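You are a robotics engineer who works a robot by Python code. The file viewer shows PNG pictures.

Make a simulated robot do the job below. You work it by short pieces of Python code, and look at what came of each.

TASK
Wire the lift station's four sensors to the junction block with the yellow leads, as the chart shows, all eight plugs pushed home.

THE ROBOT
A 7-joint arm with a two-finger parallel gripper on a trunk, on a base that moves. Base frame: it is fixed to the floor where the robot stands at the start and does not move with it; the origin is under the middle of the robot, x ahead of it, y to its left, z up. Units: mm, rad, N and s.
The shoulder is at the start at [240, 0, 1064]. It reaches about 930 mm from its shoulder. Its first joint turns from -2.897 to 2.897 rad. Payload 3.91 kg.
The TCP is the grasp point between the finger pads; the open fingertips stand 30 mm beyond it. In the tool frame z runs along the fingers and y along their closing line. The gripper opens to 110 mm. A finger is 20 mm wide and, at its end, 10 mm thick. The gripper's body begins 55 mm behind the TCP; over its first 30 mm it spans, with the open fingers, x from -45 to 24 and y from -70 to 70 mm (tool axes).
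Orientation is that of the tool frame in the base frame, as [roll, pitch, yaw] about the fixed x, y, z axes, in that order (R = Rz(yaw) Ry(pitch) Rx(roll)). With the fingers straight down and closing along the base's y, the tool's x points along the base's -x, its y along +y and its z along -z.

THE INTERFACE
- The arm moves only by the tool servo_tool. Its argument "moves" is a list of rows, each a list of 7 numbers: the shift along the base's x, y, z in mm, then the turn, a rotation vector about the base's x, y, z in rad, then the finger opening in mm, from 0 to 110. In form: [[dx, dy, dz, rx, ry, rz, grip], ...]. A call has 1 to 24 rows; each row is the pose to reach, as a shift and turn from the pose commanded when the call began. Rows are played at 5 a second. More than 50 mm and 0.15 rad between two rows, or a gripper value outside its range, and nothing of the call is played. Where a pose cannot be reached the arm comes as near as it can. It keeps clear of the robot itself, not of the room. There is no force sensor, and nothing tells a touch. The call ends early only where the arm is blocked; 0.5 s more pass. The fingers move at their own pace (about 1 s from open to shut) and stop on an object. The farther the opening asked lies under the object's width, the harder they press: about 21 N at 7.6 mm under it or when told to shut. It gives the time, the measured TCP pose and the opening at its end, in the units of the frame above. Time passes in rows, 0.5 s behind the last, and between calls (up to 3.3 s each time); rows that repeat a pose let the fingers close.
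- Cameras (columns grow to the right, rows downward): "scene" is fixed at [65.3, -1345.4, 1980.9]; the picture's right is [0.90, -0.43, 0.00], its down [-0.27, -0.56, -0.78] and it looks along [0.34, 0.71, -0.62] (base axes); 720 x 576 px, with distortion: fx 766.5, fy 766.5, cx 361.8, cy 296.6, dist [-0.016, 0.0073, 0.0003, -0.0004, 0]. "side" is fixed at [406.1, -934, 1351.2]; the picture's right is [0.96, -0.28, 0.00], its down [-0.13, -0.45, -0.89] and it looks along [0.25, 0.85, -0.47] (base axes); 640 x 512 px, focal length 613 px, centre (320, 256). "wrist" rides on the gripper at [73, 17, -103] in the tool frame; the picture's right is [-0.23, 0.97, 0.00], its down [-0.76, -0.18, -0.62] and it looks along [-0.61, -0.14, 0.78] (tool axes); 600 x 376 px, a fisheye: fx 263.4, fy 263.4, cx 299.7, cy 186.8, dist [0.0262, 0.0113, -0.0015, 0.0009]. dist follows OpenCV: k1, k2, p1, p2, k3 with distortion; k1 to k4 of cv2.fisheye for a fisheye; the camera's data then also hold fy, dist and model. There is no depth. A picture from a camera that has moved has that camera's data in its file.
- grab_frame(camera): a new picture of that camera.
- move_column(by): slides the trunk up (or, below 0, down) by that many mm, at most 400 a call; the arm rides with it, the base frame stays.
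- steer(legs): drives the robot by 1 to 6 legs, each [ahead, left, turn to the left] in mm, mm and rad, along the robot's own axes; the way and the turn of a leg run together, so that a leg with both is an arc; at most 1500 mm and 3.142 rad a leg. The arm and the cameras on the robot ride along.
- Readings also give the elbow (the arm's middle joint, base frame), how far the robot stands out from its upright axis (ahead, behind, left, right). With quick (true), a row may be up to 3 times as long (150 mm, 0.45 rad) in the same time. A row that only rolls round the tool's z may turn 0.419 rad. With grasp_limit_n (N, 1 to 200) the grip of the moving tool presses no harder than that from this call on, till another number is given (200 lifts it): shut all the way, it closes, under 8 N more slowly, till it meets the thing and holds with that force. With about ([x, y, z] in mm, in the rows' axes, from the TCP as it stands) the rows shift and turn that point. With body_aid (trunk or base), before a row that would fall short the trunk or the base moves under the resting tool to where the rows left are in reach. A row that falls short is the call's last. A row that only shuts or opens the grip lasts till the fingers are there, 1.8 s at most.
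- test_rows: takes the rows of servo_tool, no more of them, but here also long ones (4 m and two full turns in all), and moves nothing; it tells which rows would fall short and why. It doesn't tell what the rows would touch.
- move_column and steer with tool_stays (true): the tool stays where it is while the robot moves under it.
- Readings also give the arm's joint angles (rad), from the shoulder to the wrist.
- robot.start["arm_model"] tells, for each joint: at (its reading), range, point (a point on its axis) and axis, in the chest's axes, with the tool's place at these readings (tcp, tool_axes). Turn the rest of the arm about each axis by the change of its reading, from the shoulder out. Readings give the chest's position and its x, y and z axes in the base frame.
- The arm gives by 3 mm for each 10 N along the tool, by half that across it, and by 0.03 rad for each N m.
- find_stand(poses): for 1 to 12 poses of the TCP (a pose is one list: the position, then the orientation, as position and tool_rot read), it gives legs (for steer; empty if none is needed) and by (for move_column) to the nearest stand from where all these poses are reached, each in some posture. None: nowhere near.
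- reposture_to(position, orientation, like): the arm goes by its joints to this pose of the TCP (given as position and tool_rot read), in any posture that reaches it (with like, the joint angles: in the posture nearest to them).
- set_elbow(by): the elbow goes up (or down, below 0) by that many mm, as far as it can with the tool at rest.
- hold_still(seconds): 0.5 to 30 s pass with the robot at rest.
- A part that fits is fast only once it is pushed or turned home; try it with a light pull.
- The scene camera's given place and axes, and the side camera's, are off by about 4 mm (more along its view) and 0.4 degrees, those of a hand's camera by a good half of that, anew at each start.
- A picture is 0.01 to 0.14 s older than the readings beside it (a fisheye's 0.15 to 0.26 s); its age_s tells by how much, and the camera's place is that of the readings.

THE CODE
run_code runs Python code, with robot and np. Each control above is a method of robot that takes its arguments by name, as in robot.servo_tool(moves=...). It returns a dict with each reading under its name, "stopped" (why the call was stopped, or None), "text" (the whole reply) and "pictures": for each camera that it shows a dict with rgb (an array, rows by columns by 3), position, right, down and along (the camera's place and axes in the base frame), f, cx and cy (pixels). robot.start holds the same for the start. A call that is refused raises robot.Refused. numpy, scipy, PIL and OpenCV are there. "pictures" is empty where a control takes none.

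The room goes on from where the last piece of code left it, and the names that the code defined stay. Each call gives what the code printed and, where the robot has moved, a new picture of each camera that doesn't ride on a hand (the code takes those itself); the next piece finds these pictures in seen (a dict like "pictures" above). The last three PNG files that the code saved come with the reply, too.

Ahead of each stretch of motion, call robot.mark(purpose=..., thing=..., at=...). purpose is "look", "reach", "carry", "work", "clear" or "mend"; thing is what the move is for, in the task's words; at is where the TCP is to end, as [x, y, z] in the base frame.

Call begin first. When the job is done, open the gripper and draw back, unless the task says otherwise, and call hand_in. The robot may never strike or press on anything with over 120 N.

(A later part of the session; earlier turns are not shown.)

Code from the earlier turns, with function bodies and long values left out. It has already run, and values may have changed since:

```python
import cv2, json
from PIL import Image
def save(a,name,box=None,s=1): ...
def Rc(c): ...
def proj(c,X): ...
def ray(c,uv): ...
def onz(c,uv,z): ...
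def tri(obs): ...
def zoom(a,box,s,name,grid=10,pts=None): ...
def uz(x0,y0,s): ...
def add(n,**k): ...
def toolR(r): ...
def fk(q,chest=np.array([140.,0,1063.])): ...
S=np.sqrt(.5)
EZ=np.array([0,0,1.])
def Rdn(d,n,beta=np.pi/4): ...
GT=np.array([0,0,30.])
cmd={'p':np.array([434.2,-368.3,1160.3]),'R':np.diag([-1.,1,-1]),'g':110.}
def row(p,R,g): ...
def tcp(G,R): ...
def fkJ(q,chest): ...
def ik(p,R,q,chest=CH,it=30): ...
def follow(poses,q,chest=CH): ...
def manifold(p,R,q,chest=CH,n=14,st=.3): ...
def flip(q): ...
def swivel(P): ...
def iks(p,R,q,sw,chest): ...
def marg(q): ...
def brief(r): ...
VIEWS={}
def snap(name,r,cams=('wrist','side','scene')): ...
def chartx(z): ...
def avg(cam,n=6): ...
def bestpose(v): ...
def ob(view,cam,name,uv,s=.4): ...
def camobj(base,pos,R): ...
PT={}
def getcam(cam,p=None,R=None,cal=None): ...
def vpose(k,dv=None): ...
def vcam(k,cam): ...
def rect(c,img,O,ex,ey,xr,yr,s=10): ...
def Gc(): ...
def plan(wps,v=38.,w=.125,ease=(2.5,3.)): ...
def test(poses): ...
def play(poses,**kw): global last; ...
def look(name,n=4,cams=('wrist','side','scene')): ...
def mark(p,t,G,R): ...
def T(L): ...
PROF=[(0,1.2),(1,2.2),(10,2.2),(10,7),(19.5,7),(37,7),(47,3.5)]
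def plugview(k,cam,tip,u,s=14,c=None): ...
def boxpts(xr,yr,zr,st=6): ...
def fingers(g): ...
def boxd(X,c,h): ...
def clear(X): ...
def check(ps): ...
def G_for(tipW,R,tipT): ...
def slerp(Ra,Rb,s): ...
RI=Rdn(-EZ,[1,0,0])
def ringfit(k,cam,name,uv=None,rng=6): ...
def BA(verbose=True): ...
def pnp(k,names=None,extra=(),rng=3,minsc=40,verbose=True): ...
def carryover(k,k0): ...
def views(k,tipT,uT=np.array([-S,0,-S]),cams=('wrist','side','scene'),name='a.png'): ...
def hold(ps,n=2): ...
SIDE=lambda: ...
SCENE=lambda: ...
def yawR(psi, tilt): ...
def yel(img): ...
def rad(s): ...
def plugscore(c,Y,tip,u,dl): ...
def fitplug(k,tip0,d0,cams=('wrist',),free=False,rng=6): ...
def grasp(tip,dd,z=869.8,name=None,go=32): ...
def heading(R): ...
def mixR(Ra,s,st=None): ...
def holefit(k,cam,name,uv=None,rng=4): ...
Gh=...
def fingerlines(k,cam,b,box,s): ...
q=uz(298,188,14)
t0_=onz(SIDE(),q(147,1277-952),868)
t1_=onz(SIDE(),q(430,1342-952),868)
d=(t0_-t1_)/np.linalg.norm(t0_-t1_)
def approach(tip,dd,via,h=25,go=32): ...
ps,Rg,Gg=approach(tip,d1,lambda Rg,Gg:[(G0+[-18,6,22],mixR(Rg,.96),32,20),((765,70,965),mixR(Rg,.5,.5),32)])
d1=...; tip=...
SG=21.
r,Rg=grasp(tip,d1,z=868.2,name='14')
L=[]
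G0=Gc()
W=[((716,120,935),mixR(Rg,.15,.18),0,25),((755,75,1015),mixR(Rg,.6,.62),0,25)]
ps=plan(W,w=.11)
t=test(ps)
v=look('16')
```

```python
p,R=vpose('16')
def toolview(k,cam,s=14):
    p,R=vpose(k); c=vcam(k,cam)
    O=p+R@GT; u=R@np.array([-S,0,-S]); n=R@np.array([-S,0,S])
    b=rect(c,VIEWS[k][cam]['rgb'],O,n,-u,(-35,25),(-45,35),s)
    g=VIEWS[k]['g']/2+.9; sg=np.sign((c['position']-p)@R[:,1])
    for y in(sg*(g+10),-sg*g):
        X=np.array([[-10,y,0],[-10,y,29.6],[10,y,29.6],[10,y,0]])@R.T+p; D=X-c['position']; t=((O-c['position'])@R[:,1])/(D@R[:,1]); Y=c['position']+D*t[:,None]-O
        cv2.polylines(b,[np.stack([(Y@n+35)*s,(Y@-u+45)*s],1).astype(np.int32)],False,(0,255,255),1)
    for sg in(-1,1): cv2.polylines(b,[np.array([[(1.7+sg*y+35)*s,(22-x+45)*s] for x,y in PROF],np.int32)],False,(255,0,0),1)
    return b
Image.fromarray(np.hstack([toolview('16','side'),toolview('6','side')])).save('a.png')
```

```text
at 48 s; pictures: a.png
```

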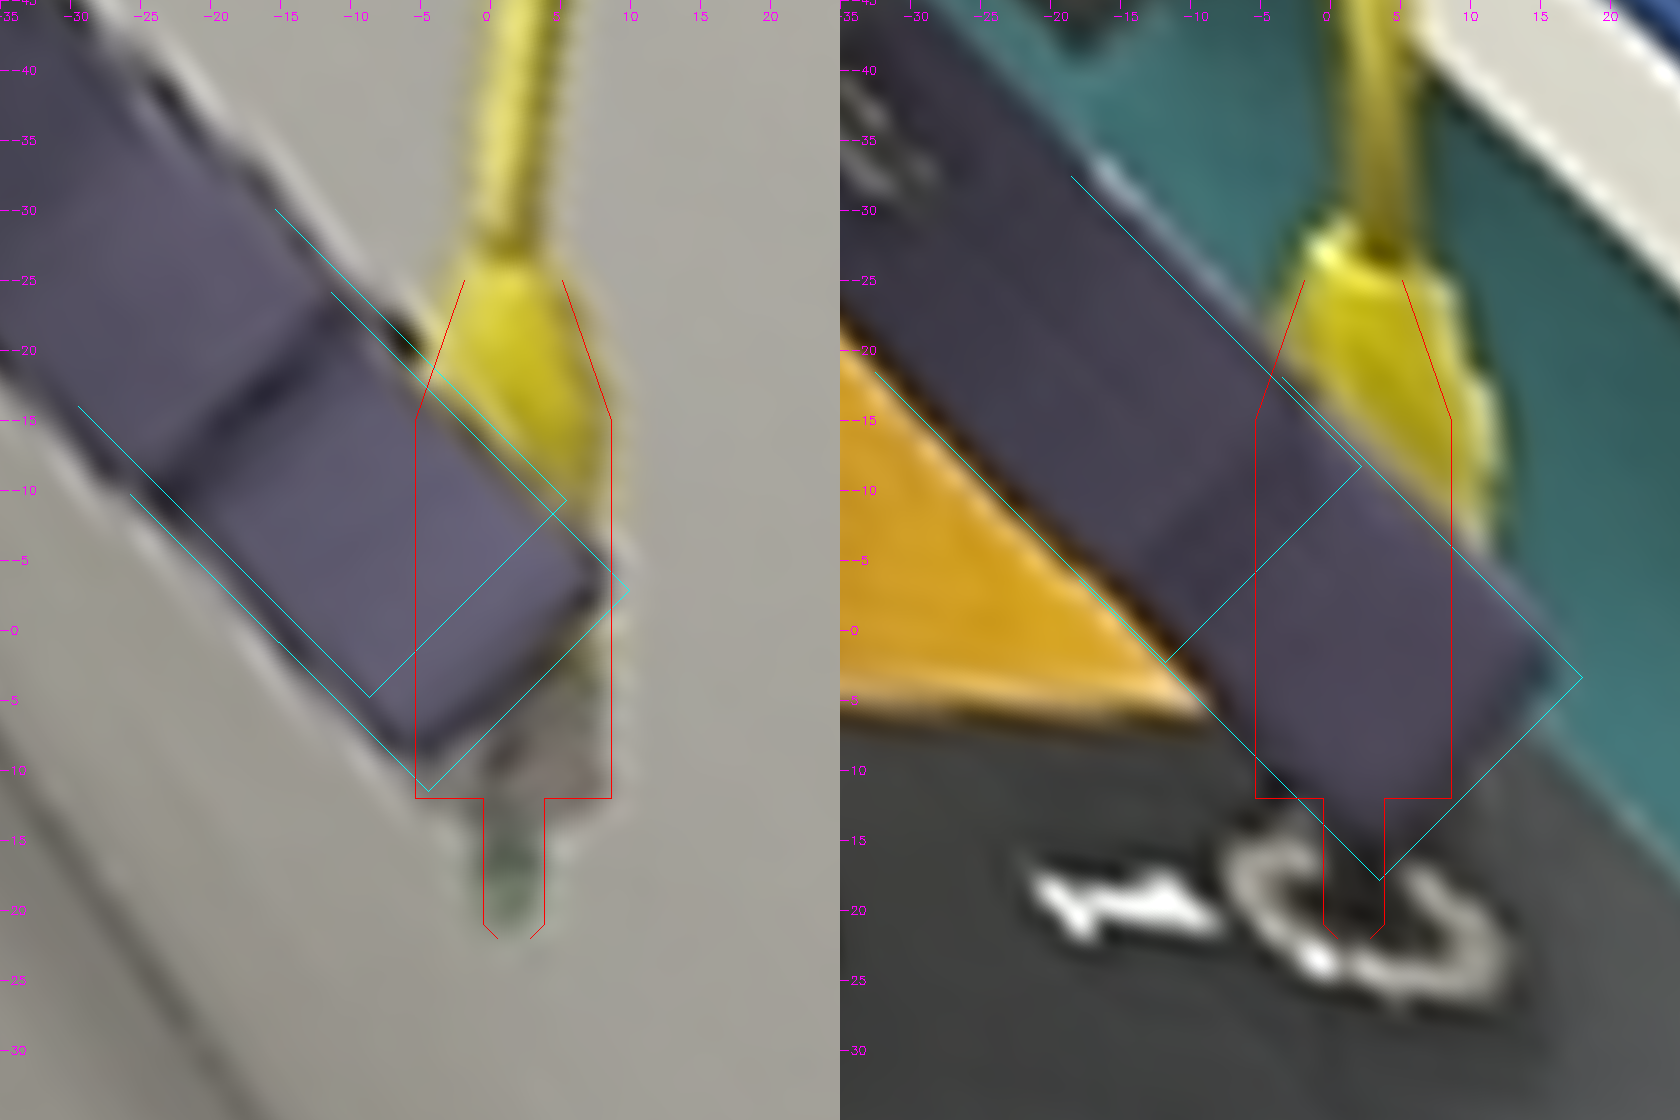

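```python
def tipin(s,n): return GT+s*np.array([S,0,S])+n*np.array([-S,0,S])
tipT=tipin(21.7,1.2)
Gh=G_for(PT['red']+[0,0,6],RI,tipT)
ps=hold(plan([(Gh+[-22,16,55],mixR(Rg,.93,.93),0,25),(Gh+[-2,1,16],RI,0,20),(Gh,RI,0,10)],w=.11,ease=(2,3))); print(len(ps)); check(ps); t=test(ps); print(t)
r=play(ps); v=look('17'); save(v['wrist']['rgb'],'b.png',s=2.5)
def senspnp(k,names=('blue','red','green','white'),rings='',rng=4):
    ex=[]
    for n in names:
        uv,d_,sc=holefit(k,'wrist',n,rng=rng); print('  hole',n,np.round(d_,1),round(sc),end=';')
        if sc>45: ex.append((n,uv,.25))
    return pnp(k,rings,ex)
p,R=senspnp('17'); print('tip-socket',p+R@tipT-PT['red'])
views('17',tipT); Image.fromarray(toolview('17','side')).save('c.png')
```

```text
14
   fing {'table': 59.3, 'block': 167.6, 'sens': 20.6, 'chart': 63.7, 'plugs': 182.2}
   body {'table': 109.5, 'block': 138.0, 'sens': 80.4, 'chart': 114.0, 'plugs': 158.4}
   cam {'table': 71.3, 'block': 207.9, 'sens': 109.8, 'chart': 200.0, 'plugs': 245.1}
every row is in reach
t 50.5 G [840.2 -11.8 926.9] err [ 0.5  0.5 -0.5] [-2.  0. -2.] grip 12.8 q [-1.29  1.62  1.81  1.63 -1.2  -0.61 -0.57] elbow [ 329.   68. 1179.] trunk [-685.0, -3.0]
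  hole blue [-0.5 -1.5] 148;  hole red [-0.8 -1.3] 115;  hole green [-0.5 -1.3] 125;  hole white [-0.2 -1. ] 136;
  pnp 17 rms 0.23 true-cmd [0.3 0.3 0.3] [-3.2 -1.1 -4.3] true-read [ 0.4  0.3  0.8 -0.6 -0.3 -2.9]
tip-socket [0.379 0.014 6.276]
at 51 s; pictures: scene, side, b.png, a.png, c.png
```

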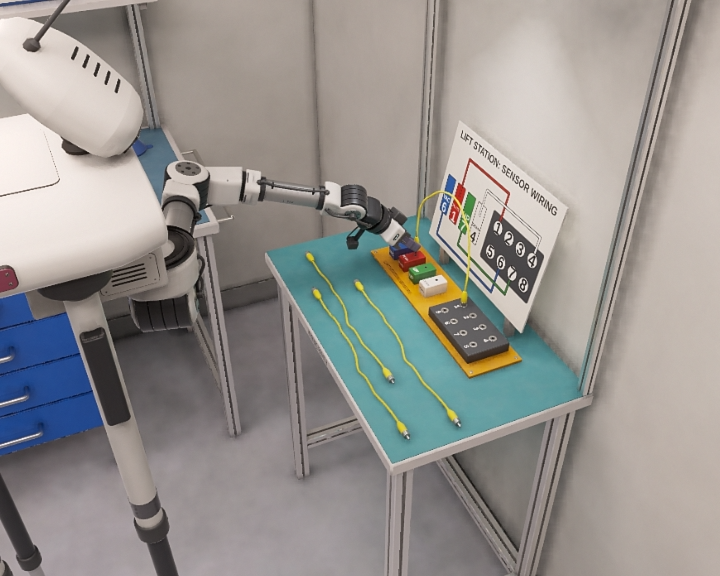

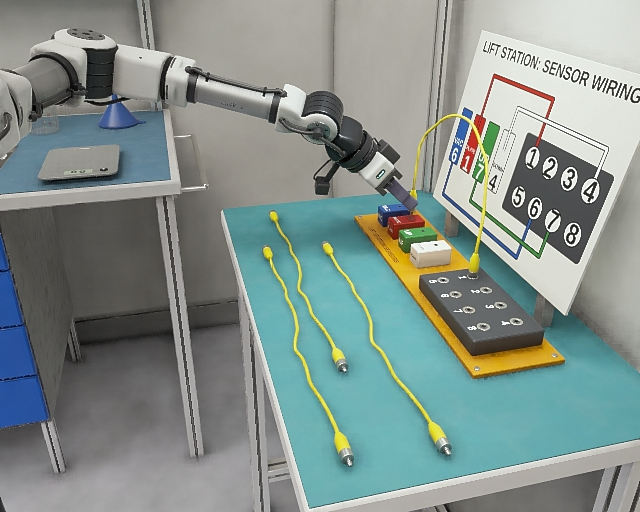

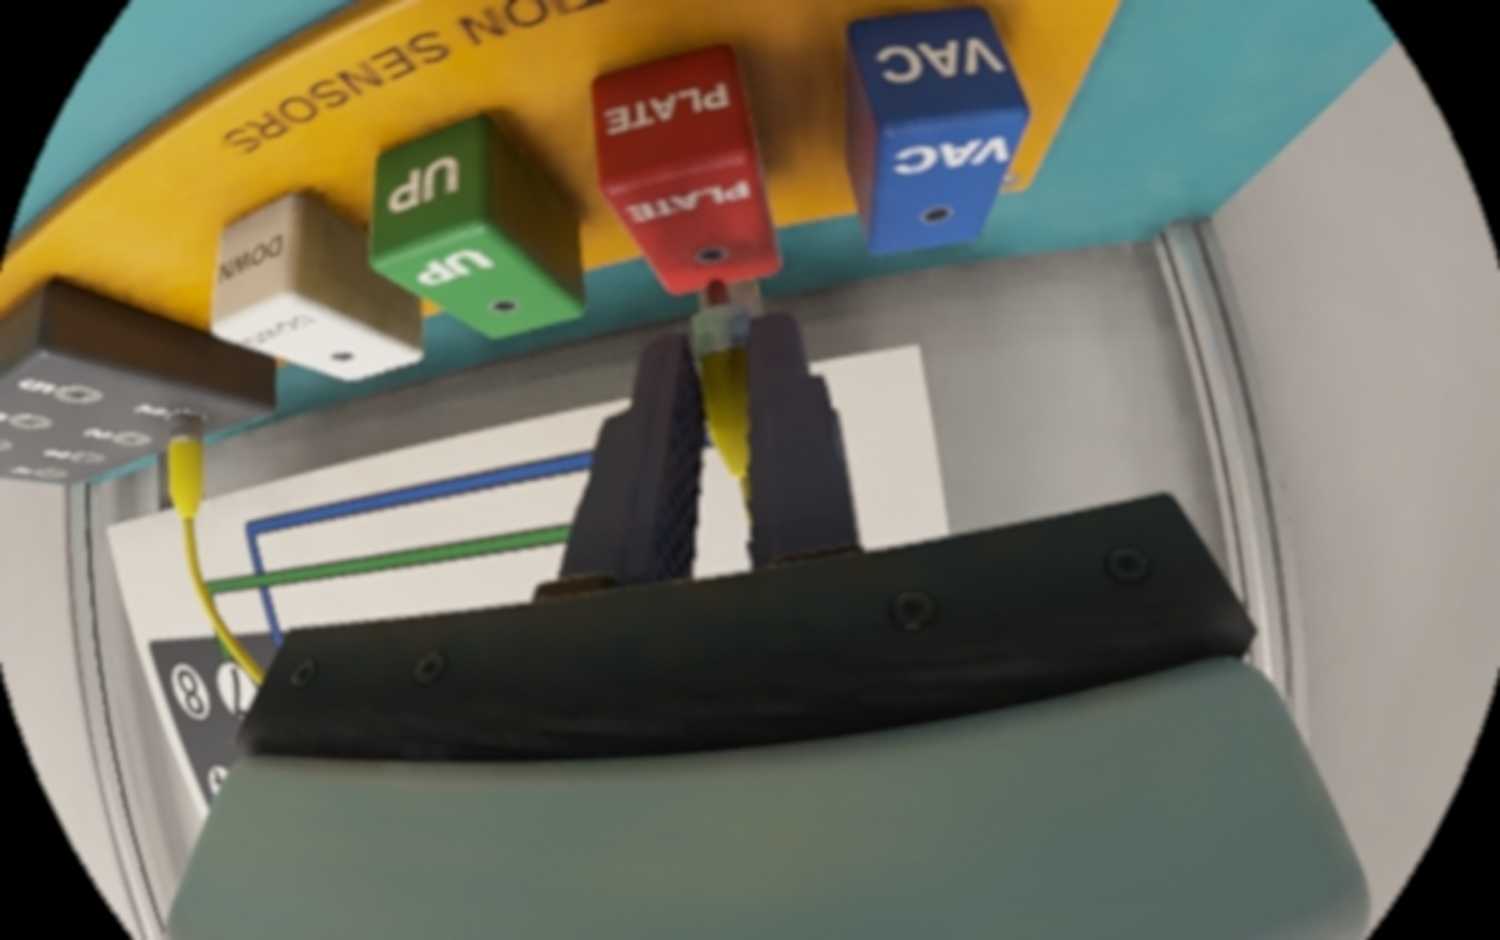

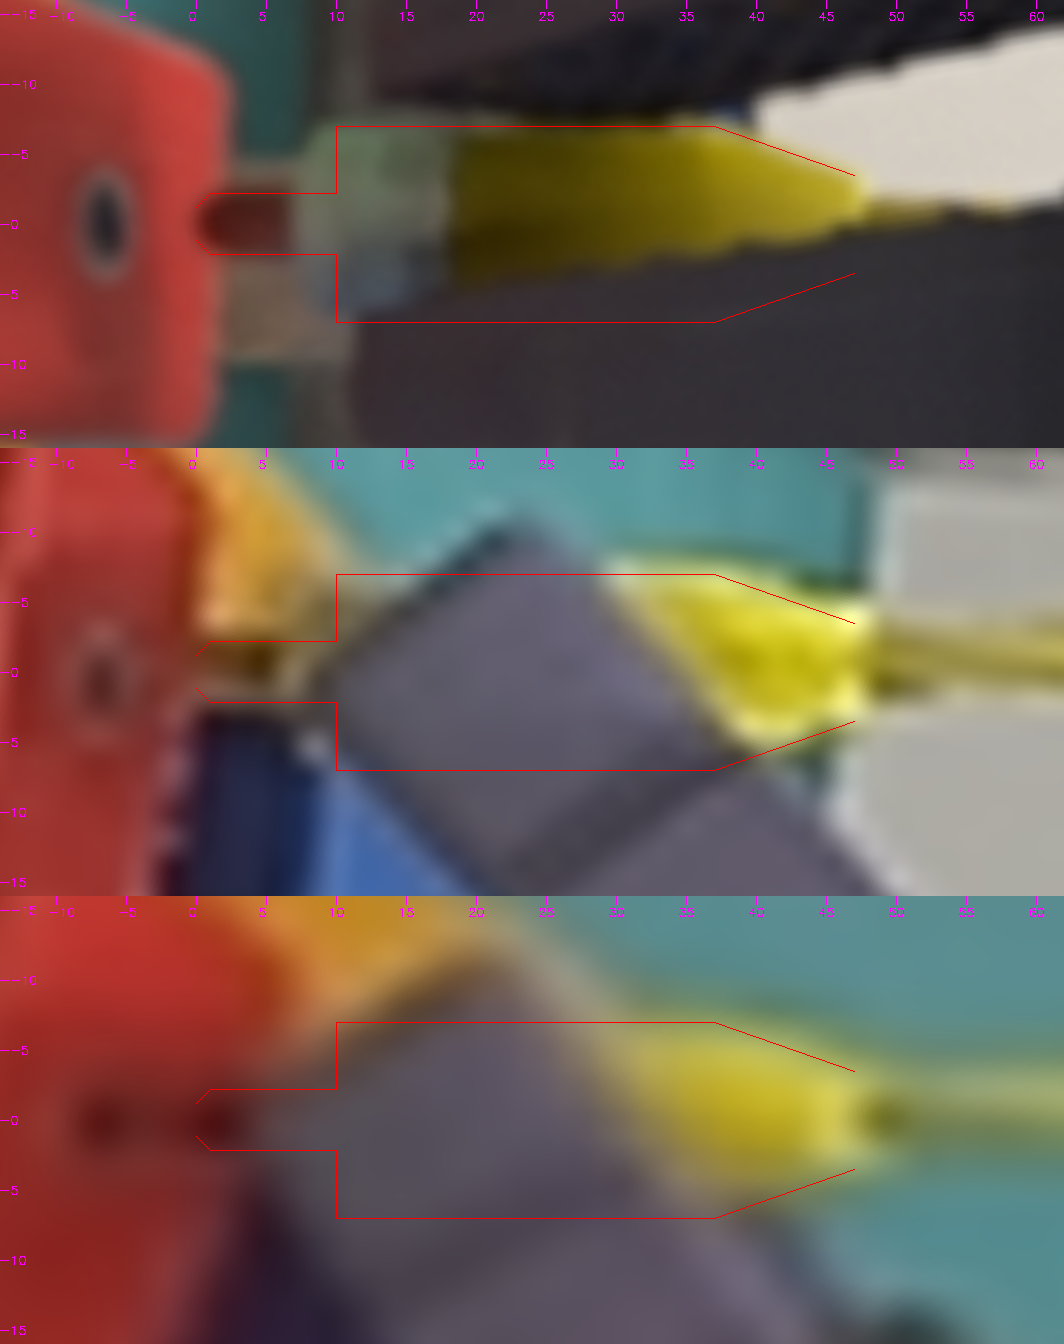

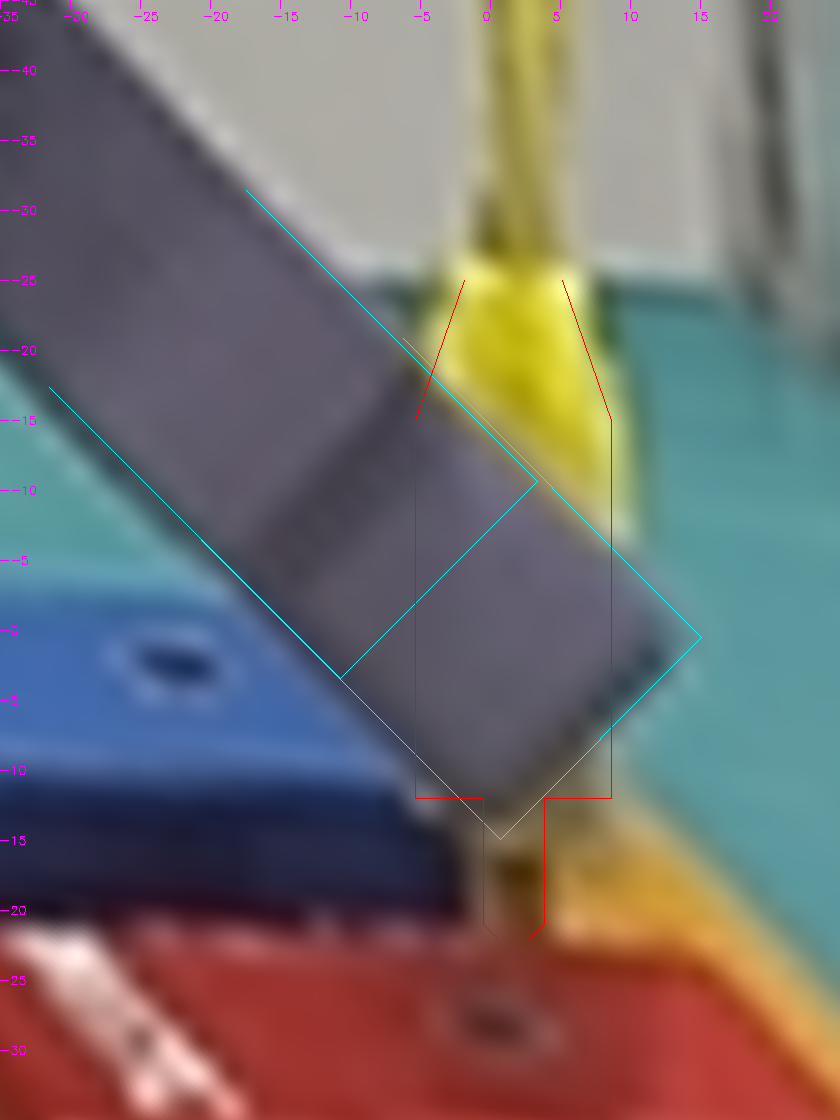

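```python
def press(dx,dy,h,name,over=6.):
    """h: height of the pin's tip over the socket's mouth"""
    G0=Gc(); R=cmd['R']
    ps=plan([(G0+[dx,dy,-(h-1.5)],R,0,3.5),(G0+[dx,dy,-h-4],R,0,3.2),(G0+[dx+.4,dy,-h-10-over],R,0,4)],ease=(1,1.5))
    r=play(hold(ps,1)); v=look(name); return G0+[dx,dy,-h-10]
mark('work','left plug of the first lead, into the red sensor',Gc()+[-1,0,-16.3],RI)
Gseat=press(-1.0,0,6.3,'18')
p,R=senspnp('18',('blue','green','white')); print('tip-socket',p+R@tipT-PT['red']); views('18',tipT)
```

```text
t 52.2 G [839.6 -11.8 904.6] err [-1.   0.5  7.4] [ -3. -16.  -4.] grip 12.8 q [-1.29  1.59  1.83  1.62 -1.15 -0.58 -0.59] elbow [ 330.   65. 1169.] trunk [-685.0, -3.0]
  hole blue [-0.8 -2.8] 115;  hole green [-0.7 -2.4] 70;  hole white [-0.6 -1.9] 89;
  pnp 18 rms 0.23 true-cmd [-0.3  0.2  8.2] [ -1.4 -17.1  -4.2] true-read [ 0.5  0.1  1.6  1.3 -0.5 -0.6]
tip-socket [-0.202  0.053 -7.7  ]
at 52 s; pictures: scene, side, a.png
```

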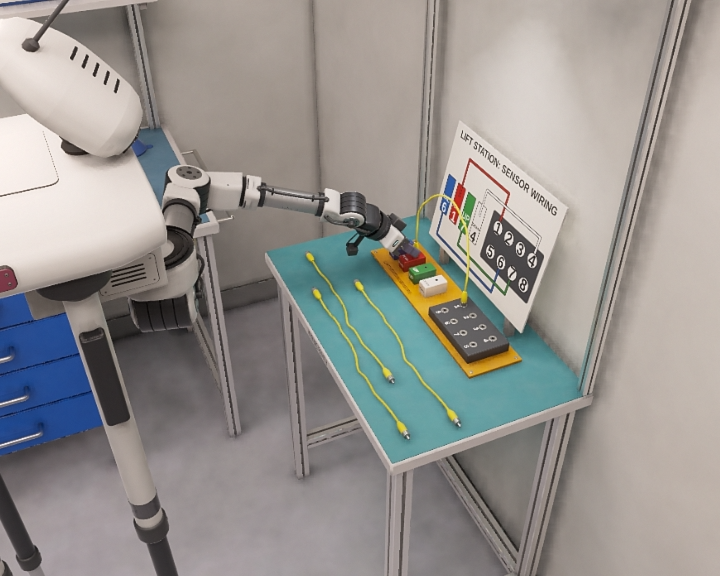

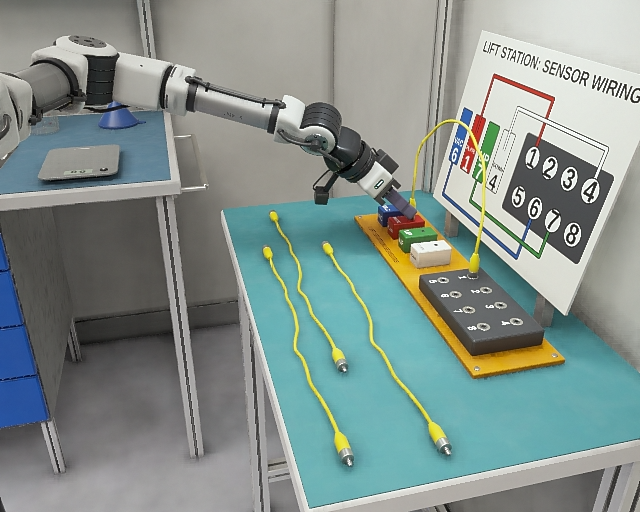

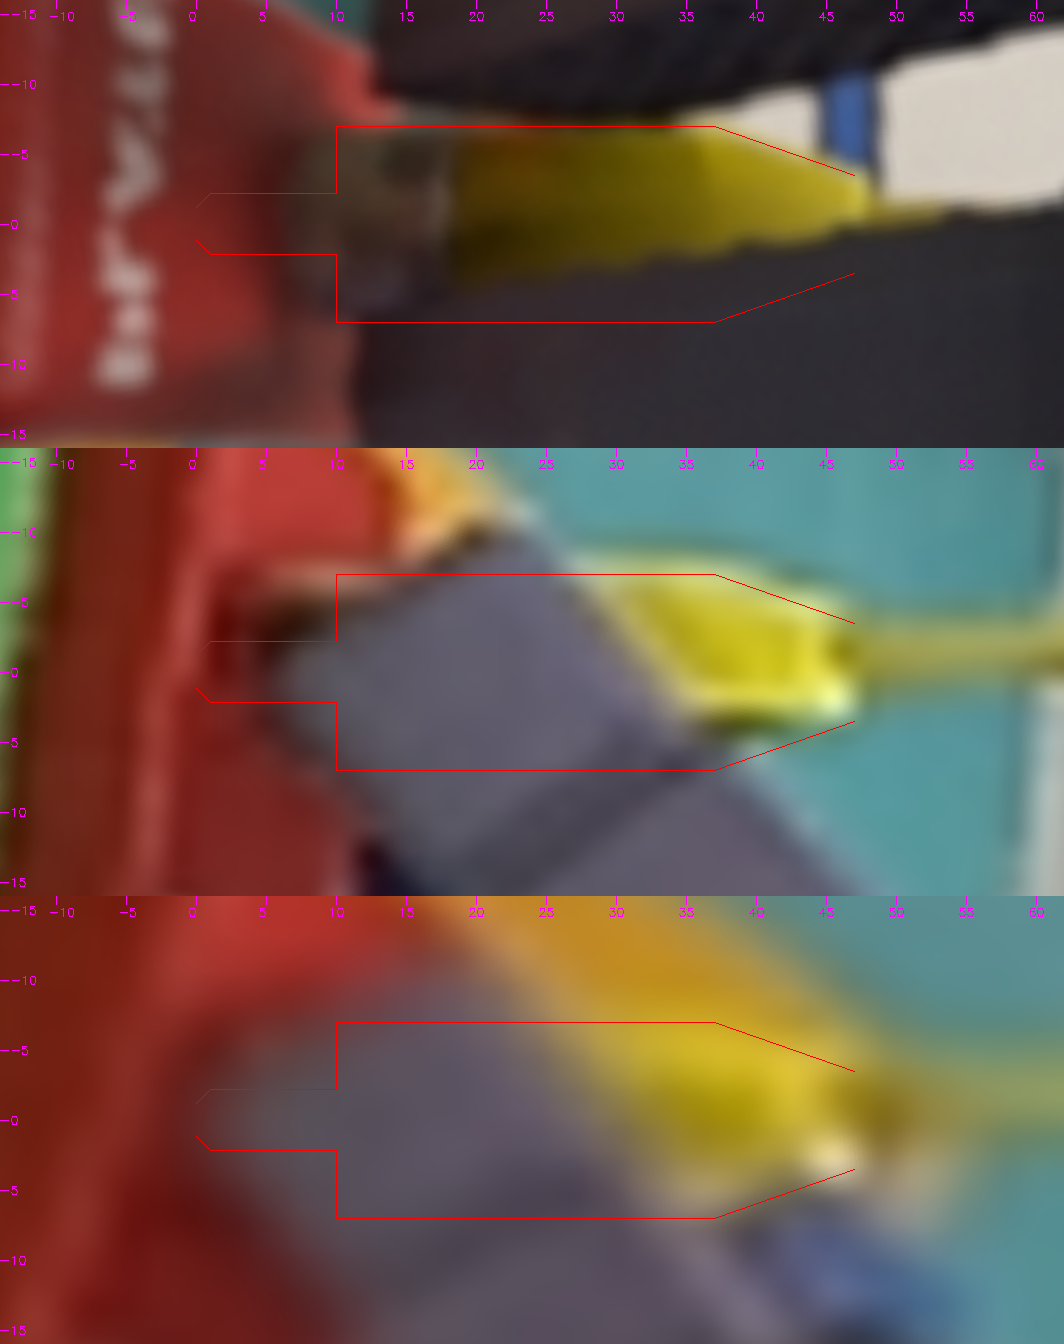

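```python
def pull(Gseat,name,up=2.3,more=0.):
    R=cmd['R']; ps=[]
    if more: ps=[(cmd['p']-[0,0,more],R,0)]*2
    G0=Gc()-[0,0,more]; G1=np.array(Gseat)+[0,0,up]
    ps+=[(tcp(G0+(G1-G0)*s,R),R,0) for s in(.4,.75,.95,1,1,1)]
    r=play(ps); return look(name)
v=pull(Gseat,'19',up=2.8,more=2.5)
p,R=senspnp('19',('blue','green','white')); print('tip-socket',p+R@tipT-PT['red'], 'pb-cmd',v['pb']-cmd['p']); views('19',tipT)
Image.fromarray(np.hstack([zoom(VIEWS[k]['wrist']['rgb'],(255,85,325,165),9,None) for k in('18','19')])).save('b.png')
```

```text
t 53.9 G [839.2 -11.8 913.4] err [ 1.1 -0.3 -0.1] [-3.  3. -2.] grip 12.8 q [-1.29  1.6   1.83  1.62 -1.18 -0.6  -0.58] elbow [ 333.   64. 1169.] trunk [-685.0, -3.0]
  hole blue [-1.   1.6] 113;  hole green [-1.1  1.8] 84;  hole white [-1.1  1.7] 95;
  pnp 19 rms 0.15 true-cmd [ 0.7  0.1 -2.1] [-1.6  1.9  0.9] true-read [ 0.1  0.7 -1.   1.4  0.1  2.3]
tip-socket [-0.355  0.059 -9.607] pb-cmd [ 0.633 -0.613 -1.089]
at 54 s; pictures: scene, side, a.png, b.png
```

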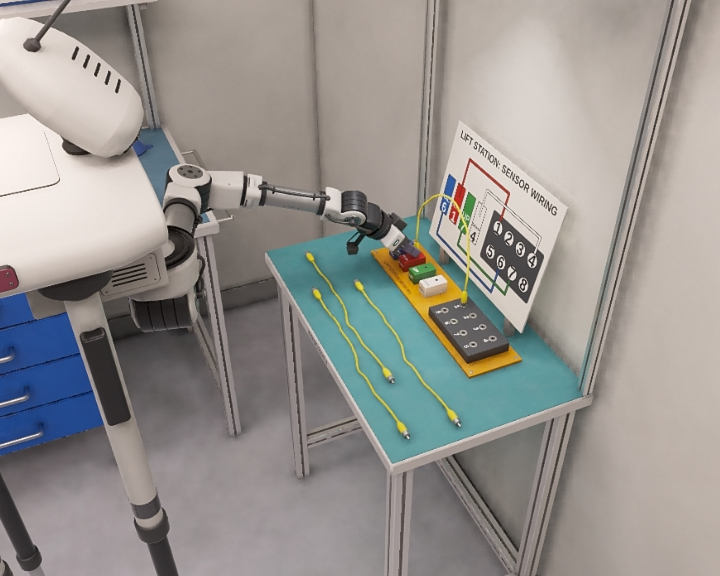

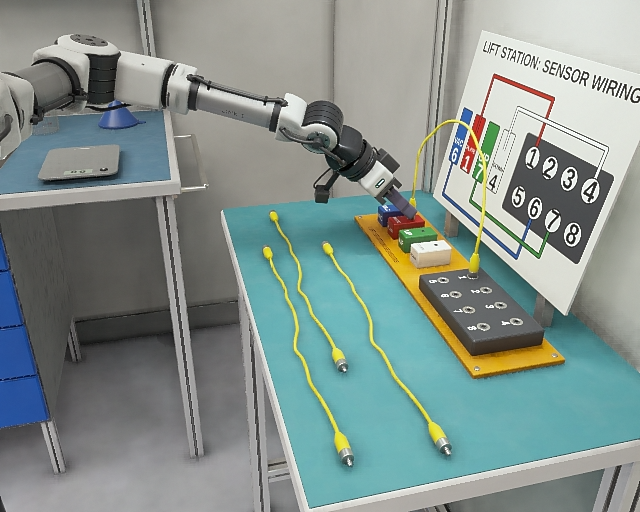

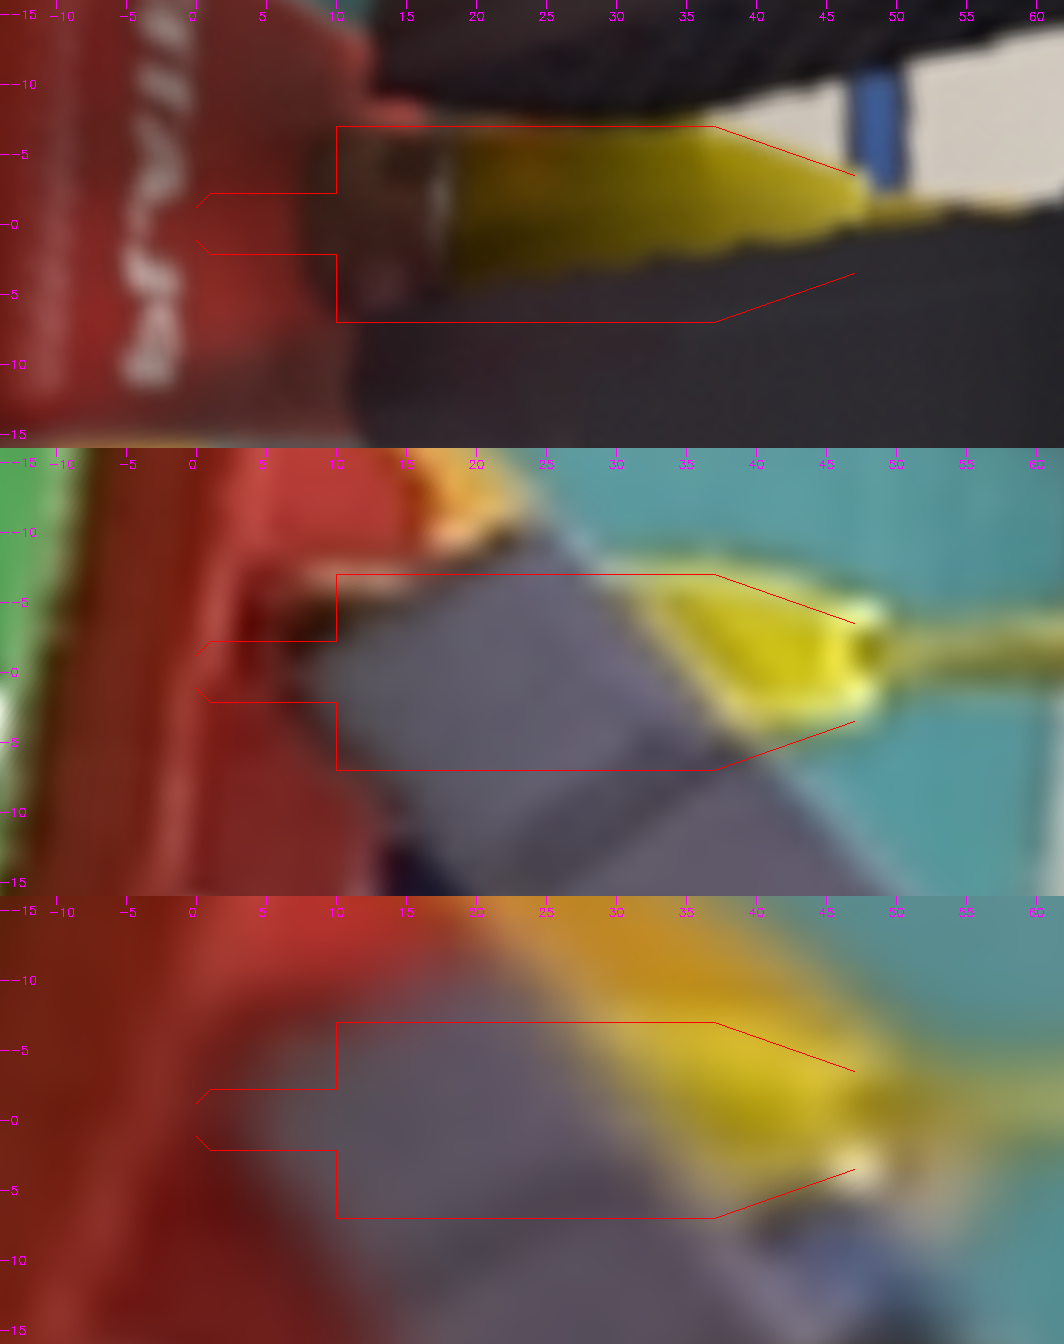

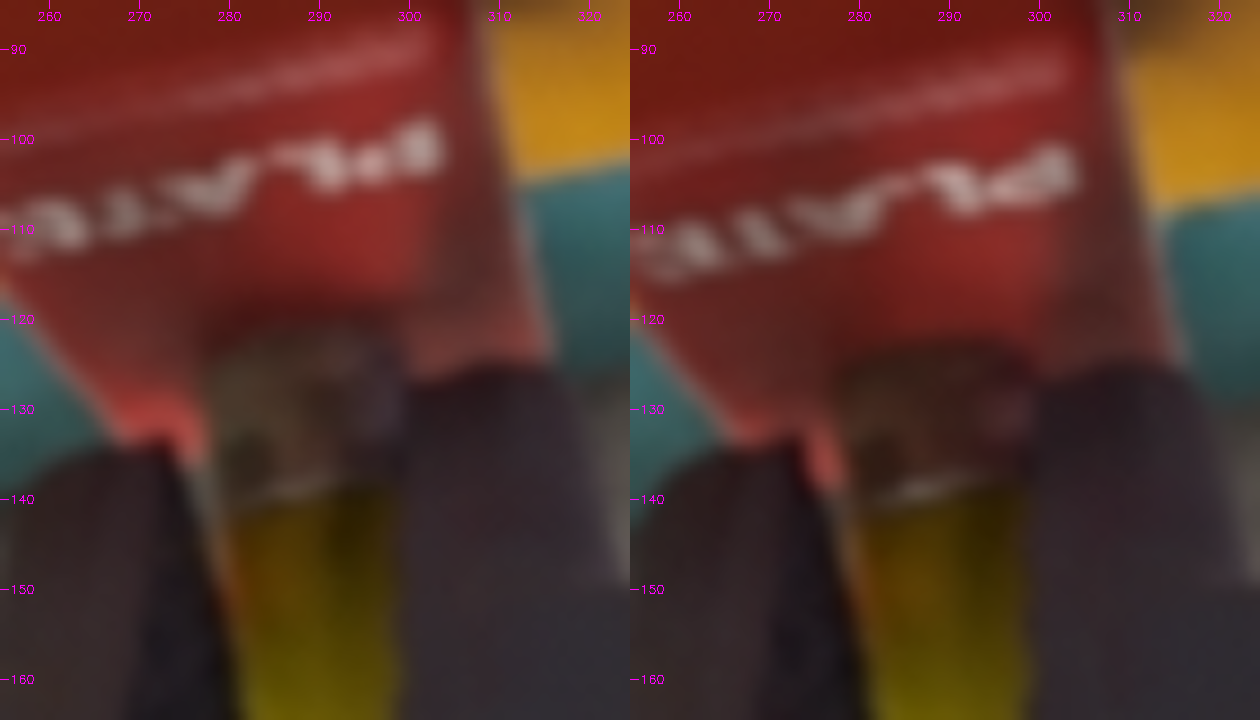

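```python
STAND=['1','red']
tip,d1=fitplug('19',PT['CL_tail']+[0,47,0],[0,1,0],('side','scene'))
G0=Gc()
mark('clear','left plug of the first lead',G0+[-30,0,22],RI)
r=play([(cmd['p'],cmd['R'],32)])
ps,Rg,Gg=approach(tip,d1,lambda Rg,Gg:[(G0+[-30,0,22],RI,32,16),((740,-20,960),mixR(Rg,.55),32)])
print(len(ps)); check(ps); t=test(ps); print(t)
if 'every' in t:
    mark('reach','left plug of the second yellow lead',Gg,Rg)
    r=play(ps); v=look('20'); tip,d1=fitplug('20',tip,d1); fitplug('20',tip,d1,('wrist','side'),True)
    Image.fromarray(np.vstack([plugview('20',c,tip,-d1) for c in('wrist','side','scene')])).save('a.png')
    Image.fromarray(np.hstack([zoom(v['side']['rgb'],(370,100,520,300),5,None,0),zoom(v['scene']['rgb'],(380,170,500,330),6.25,None,0)])).save('b.png')
```

```text
plug tip [681.   -0.1 868. ] heading 90.8 pitch 0.0 score 36
t 54.8 G [839.2 -11.8 913.4] err [-0.4 -0.   1.1] [-3.  3. -2.] grip 32.0 q [-1.29  1.6   1.83  1.62 -1.18 -0.6  -0.58] elbow [ 334.   69. 1172.] trunk [-685.0, -3.0]
26
   fing {'table': 27.2, 'block': 131.0, 'sens': 10.6, 'chart': 66.6, 'plugs': 8.8}
   body {'table': 62.6, 'block': 80.0, 'sens': 53.2, 'chart': 117.2, 'plugs': 70.3}
   cam {'table': 61.3, 'block': 190.1, 'sens': 108.8, 'chart': 199.1, 'plugs': 125.9}
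every row is in reach
t 60.5 G [681.4 -26.1 894.8] err [-0.1 -1.  -1.2] [-1. -4. -2.] grip 32.0 q [-0.92  1.86  2.12  1.81 -1.22 -1.59  0.65] elbow [ 437.  -10. 1251.] trunk [-685.0, -3.0]
plug tip [683.    1.9 868. ] heading 88.6 pitch 0.0 score 92
plug tip [683.2   2.3 869.6] heading 88.0 pitch 4.7 score 111
at 61 s; pictures: scene, side, a.png, b.png
```

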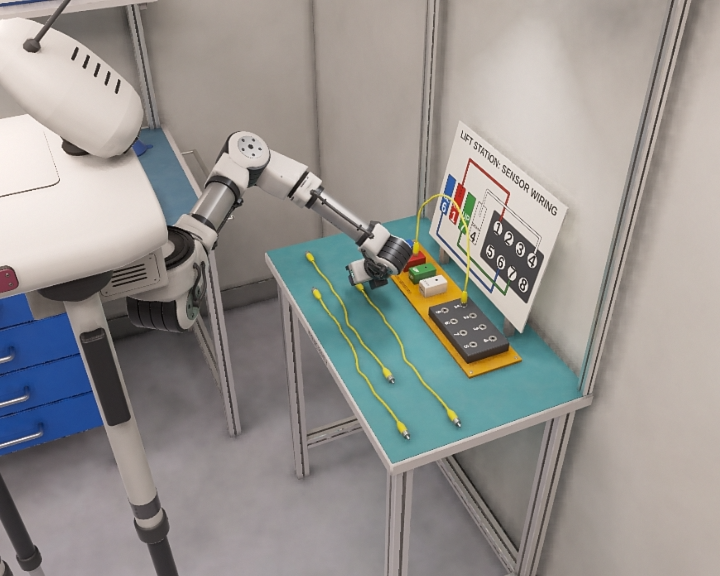

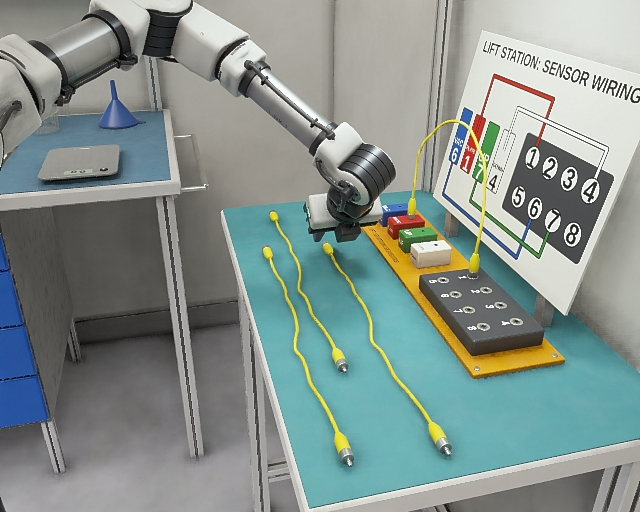

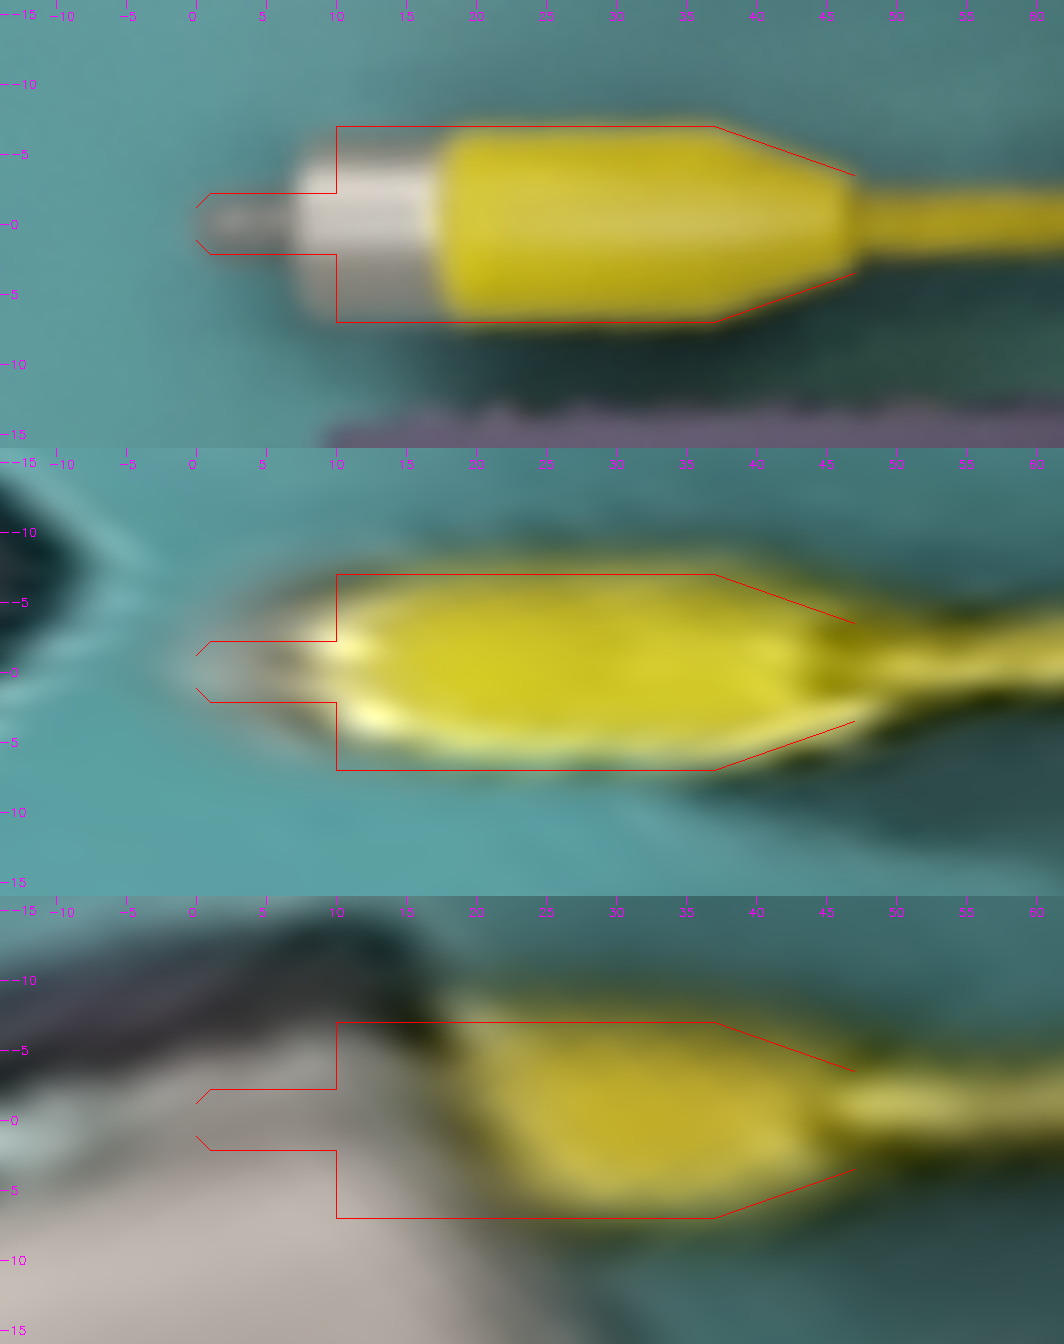

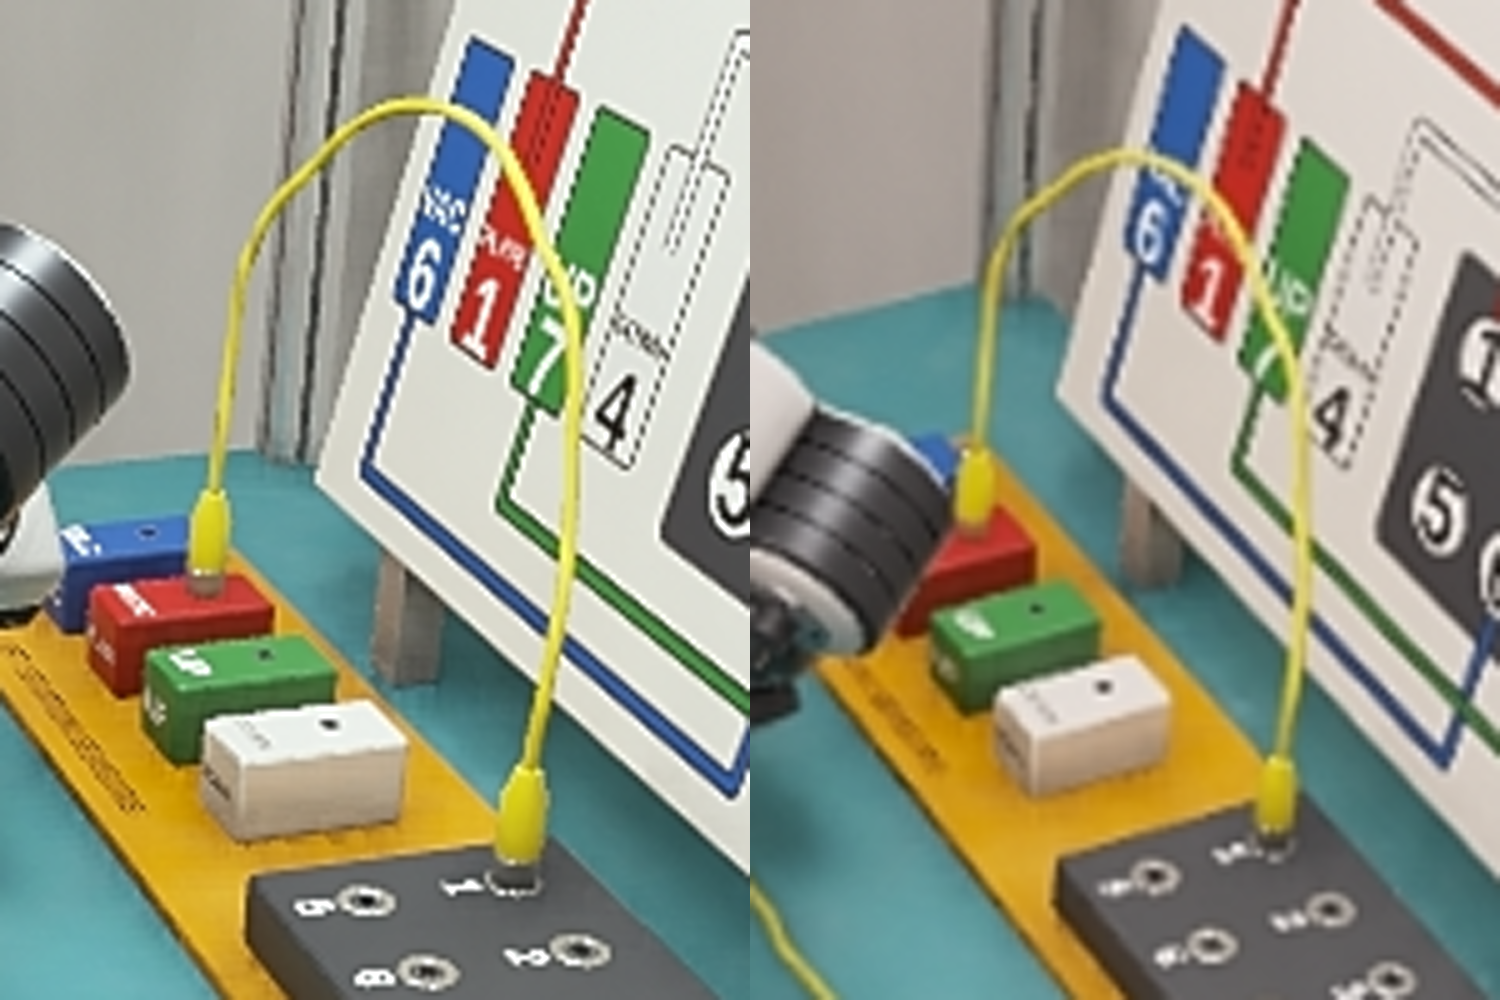

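```python
r,Rg=grasp(tip,d1,z=868.4,name='21')
tipT=tipin(21.7,1.4)
if 10.5<r['grip_width']<14:
    Gh=G_for(PT['white']+[0,0,6],RI,tipT); G0=Gc()
    ps=hold(plan([(G0+[0,0,16],Rg,0,8),(G0+[12,-14,62],mixR(Rg,.12,.18),0,25),((765,-85,975),mixR(Rg,.58,.64),0,30),(Gh+[-8,2,22],mixR(Rg,.98,.98),0,25),(Gh,RI,0,11)],w=.135,ease=(1.5,3)))
    print(len(ps)); check(ps); t=test(ps); print(t)
    if 'every' in t:
        mark('carry','left plug of the second lead, to the white sensor',Gh+[0,0,-16],RI)
        r=play(ps); v=look('22'); save(v['wrist']['rgb'],'b.png',s=2.5)
        p,R=senspnp('22',('green','white'),'5678'); print('tip-socket',p+R@tipT-PT['white']); views('22',tipT); Image.fromarray(toolview('22','side')).save('c.png')
```

```text
fing {'table': 0.8, 'block': 127.9, 'sens': 87.3, 'chart': 185.2, 'plugs': 119.7}
   body {'table': 36.2, 'block': 66.5, 'sens': 50.0, 'chart': 148.7, 'plugs': 94.7}
   cam {'table': 133.1, 'block': 176.0, 'sens': 121.4, 'chart': 194.2, 'plugs': 128.5}
t 62.7 G [682.5 -19.1 868.4] err [-0.2 -0.7 -0.4] [ 1.  1. -4.] grip 12.7 q [-0.92  1.82  2.15  1.79 -1.16 -1.55  0.66] elbow [ 438.   -6. 1239.] trunk [-685.0, -3.0]
25
   fing {'table': 3.3, 'block': 63.6, 'sens': 20.6, 'chart': 64.0, 'plugs': 75.2}
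   body {'table': 38.7, 'block': 68.1, 'sens': 50.0, 'chart': 109.1, 'plugs': 83.1}
   cam {'table': 71.3, 'block': 121.7, 'sens': 110.0, 'chart': 194.7, 'plugs': 129.6}
every row is in reach
t 67.9 G [ 836.6 -122.1  926.9] err [ 0.8 -0.1 -0.4] [ 4.  1. -3.] grip 12.6 q [-1.21  1.54  1.74  1.82 -0.9  -0.82 -0.89] elbow [ 359.   55. 1151.] trunk [-685.0, -3.0]
  hole green [ 0.2 -0.4] 121;  hole white [-0.2 -0.2] 155;  ring 5 [ 0.9 -0.5] 74;  ring 6 [ 0.7 -0.4] 55;  ring 7 [ 0.7 -0.2] 44;  ring 8 [-0.9  0.3] 15;
  pnp 22 rms 0.74 true-cmd [-0.2 -0.5 -0.5] [ 4.5  1.7 -3.2] true-read [-0.2 -0.1  0.4  0.3  2.4 -1.2]
tip-socket [-0.242 -0.412  5.504]
at 68 s; pictures: scene, side, b.png, a.png, c.png
```

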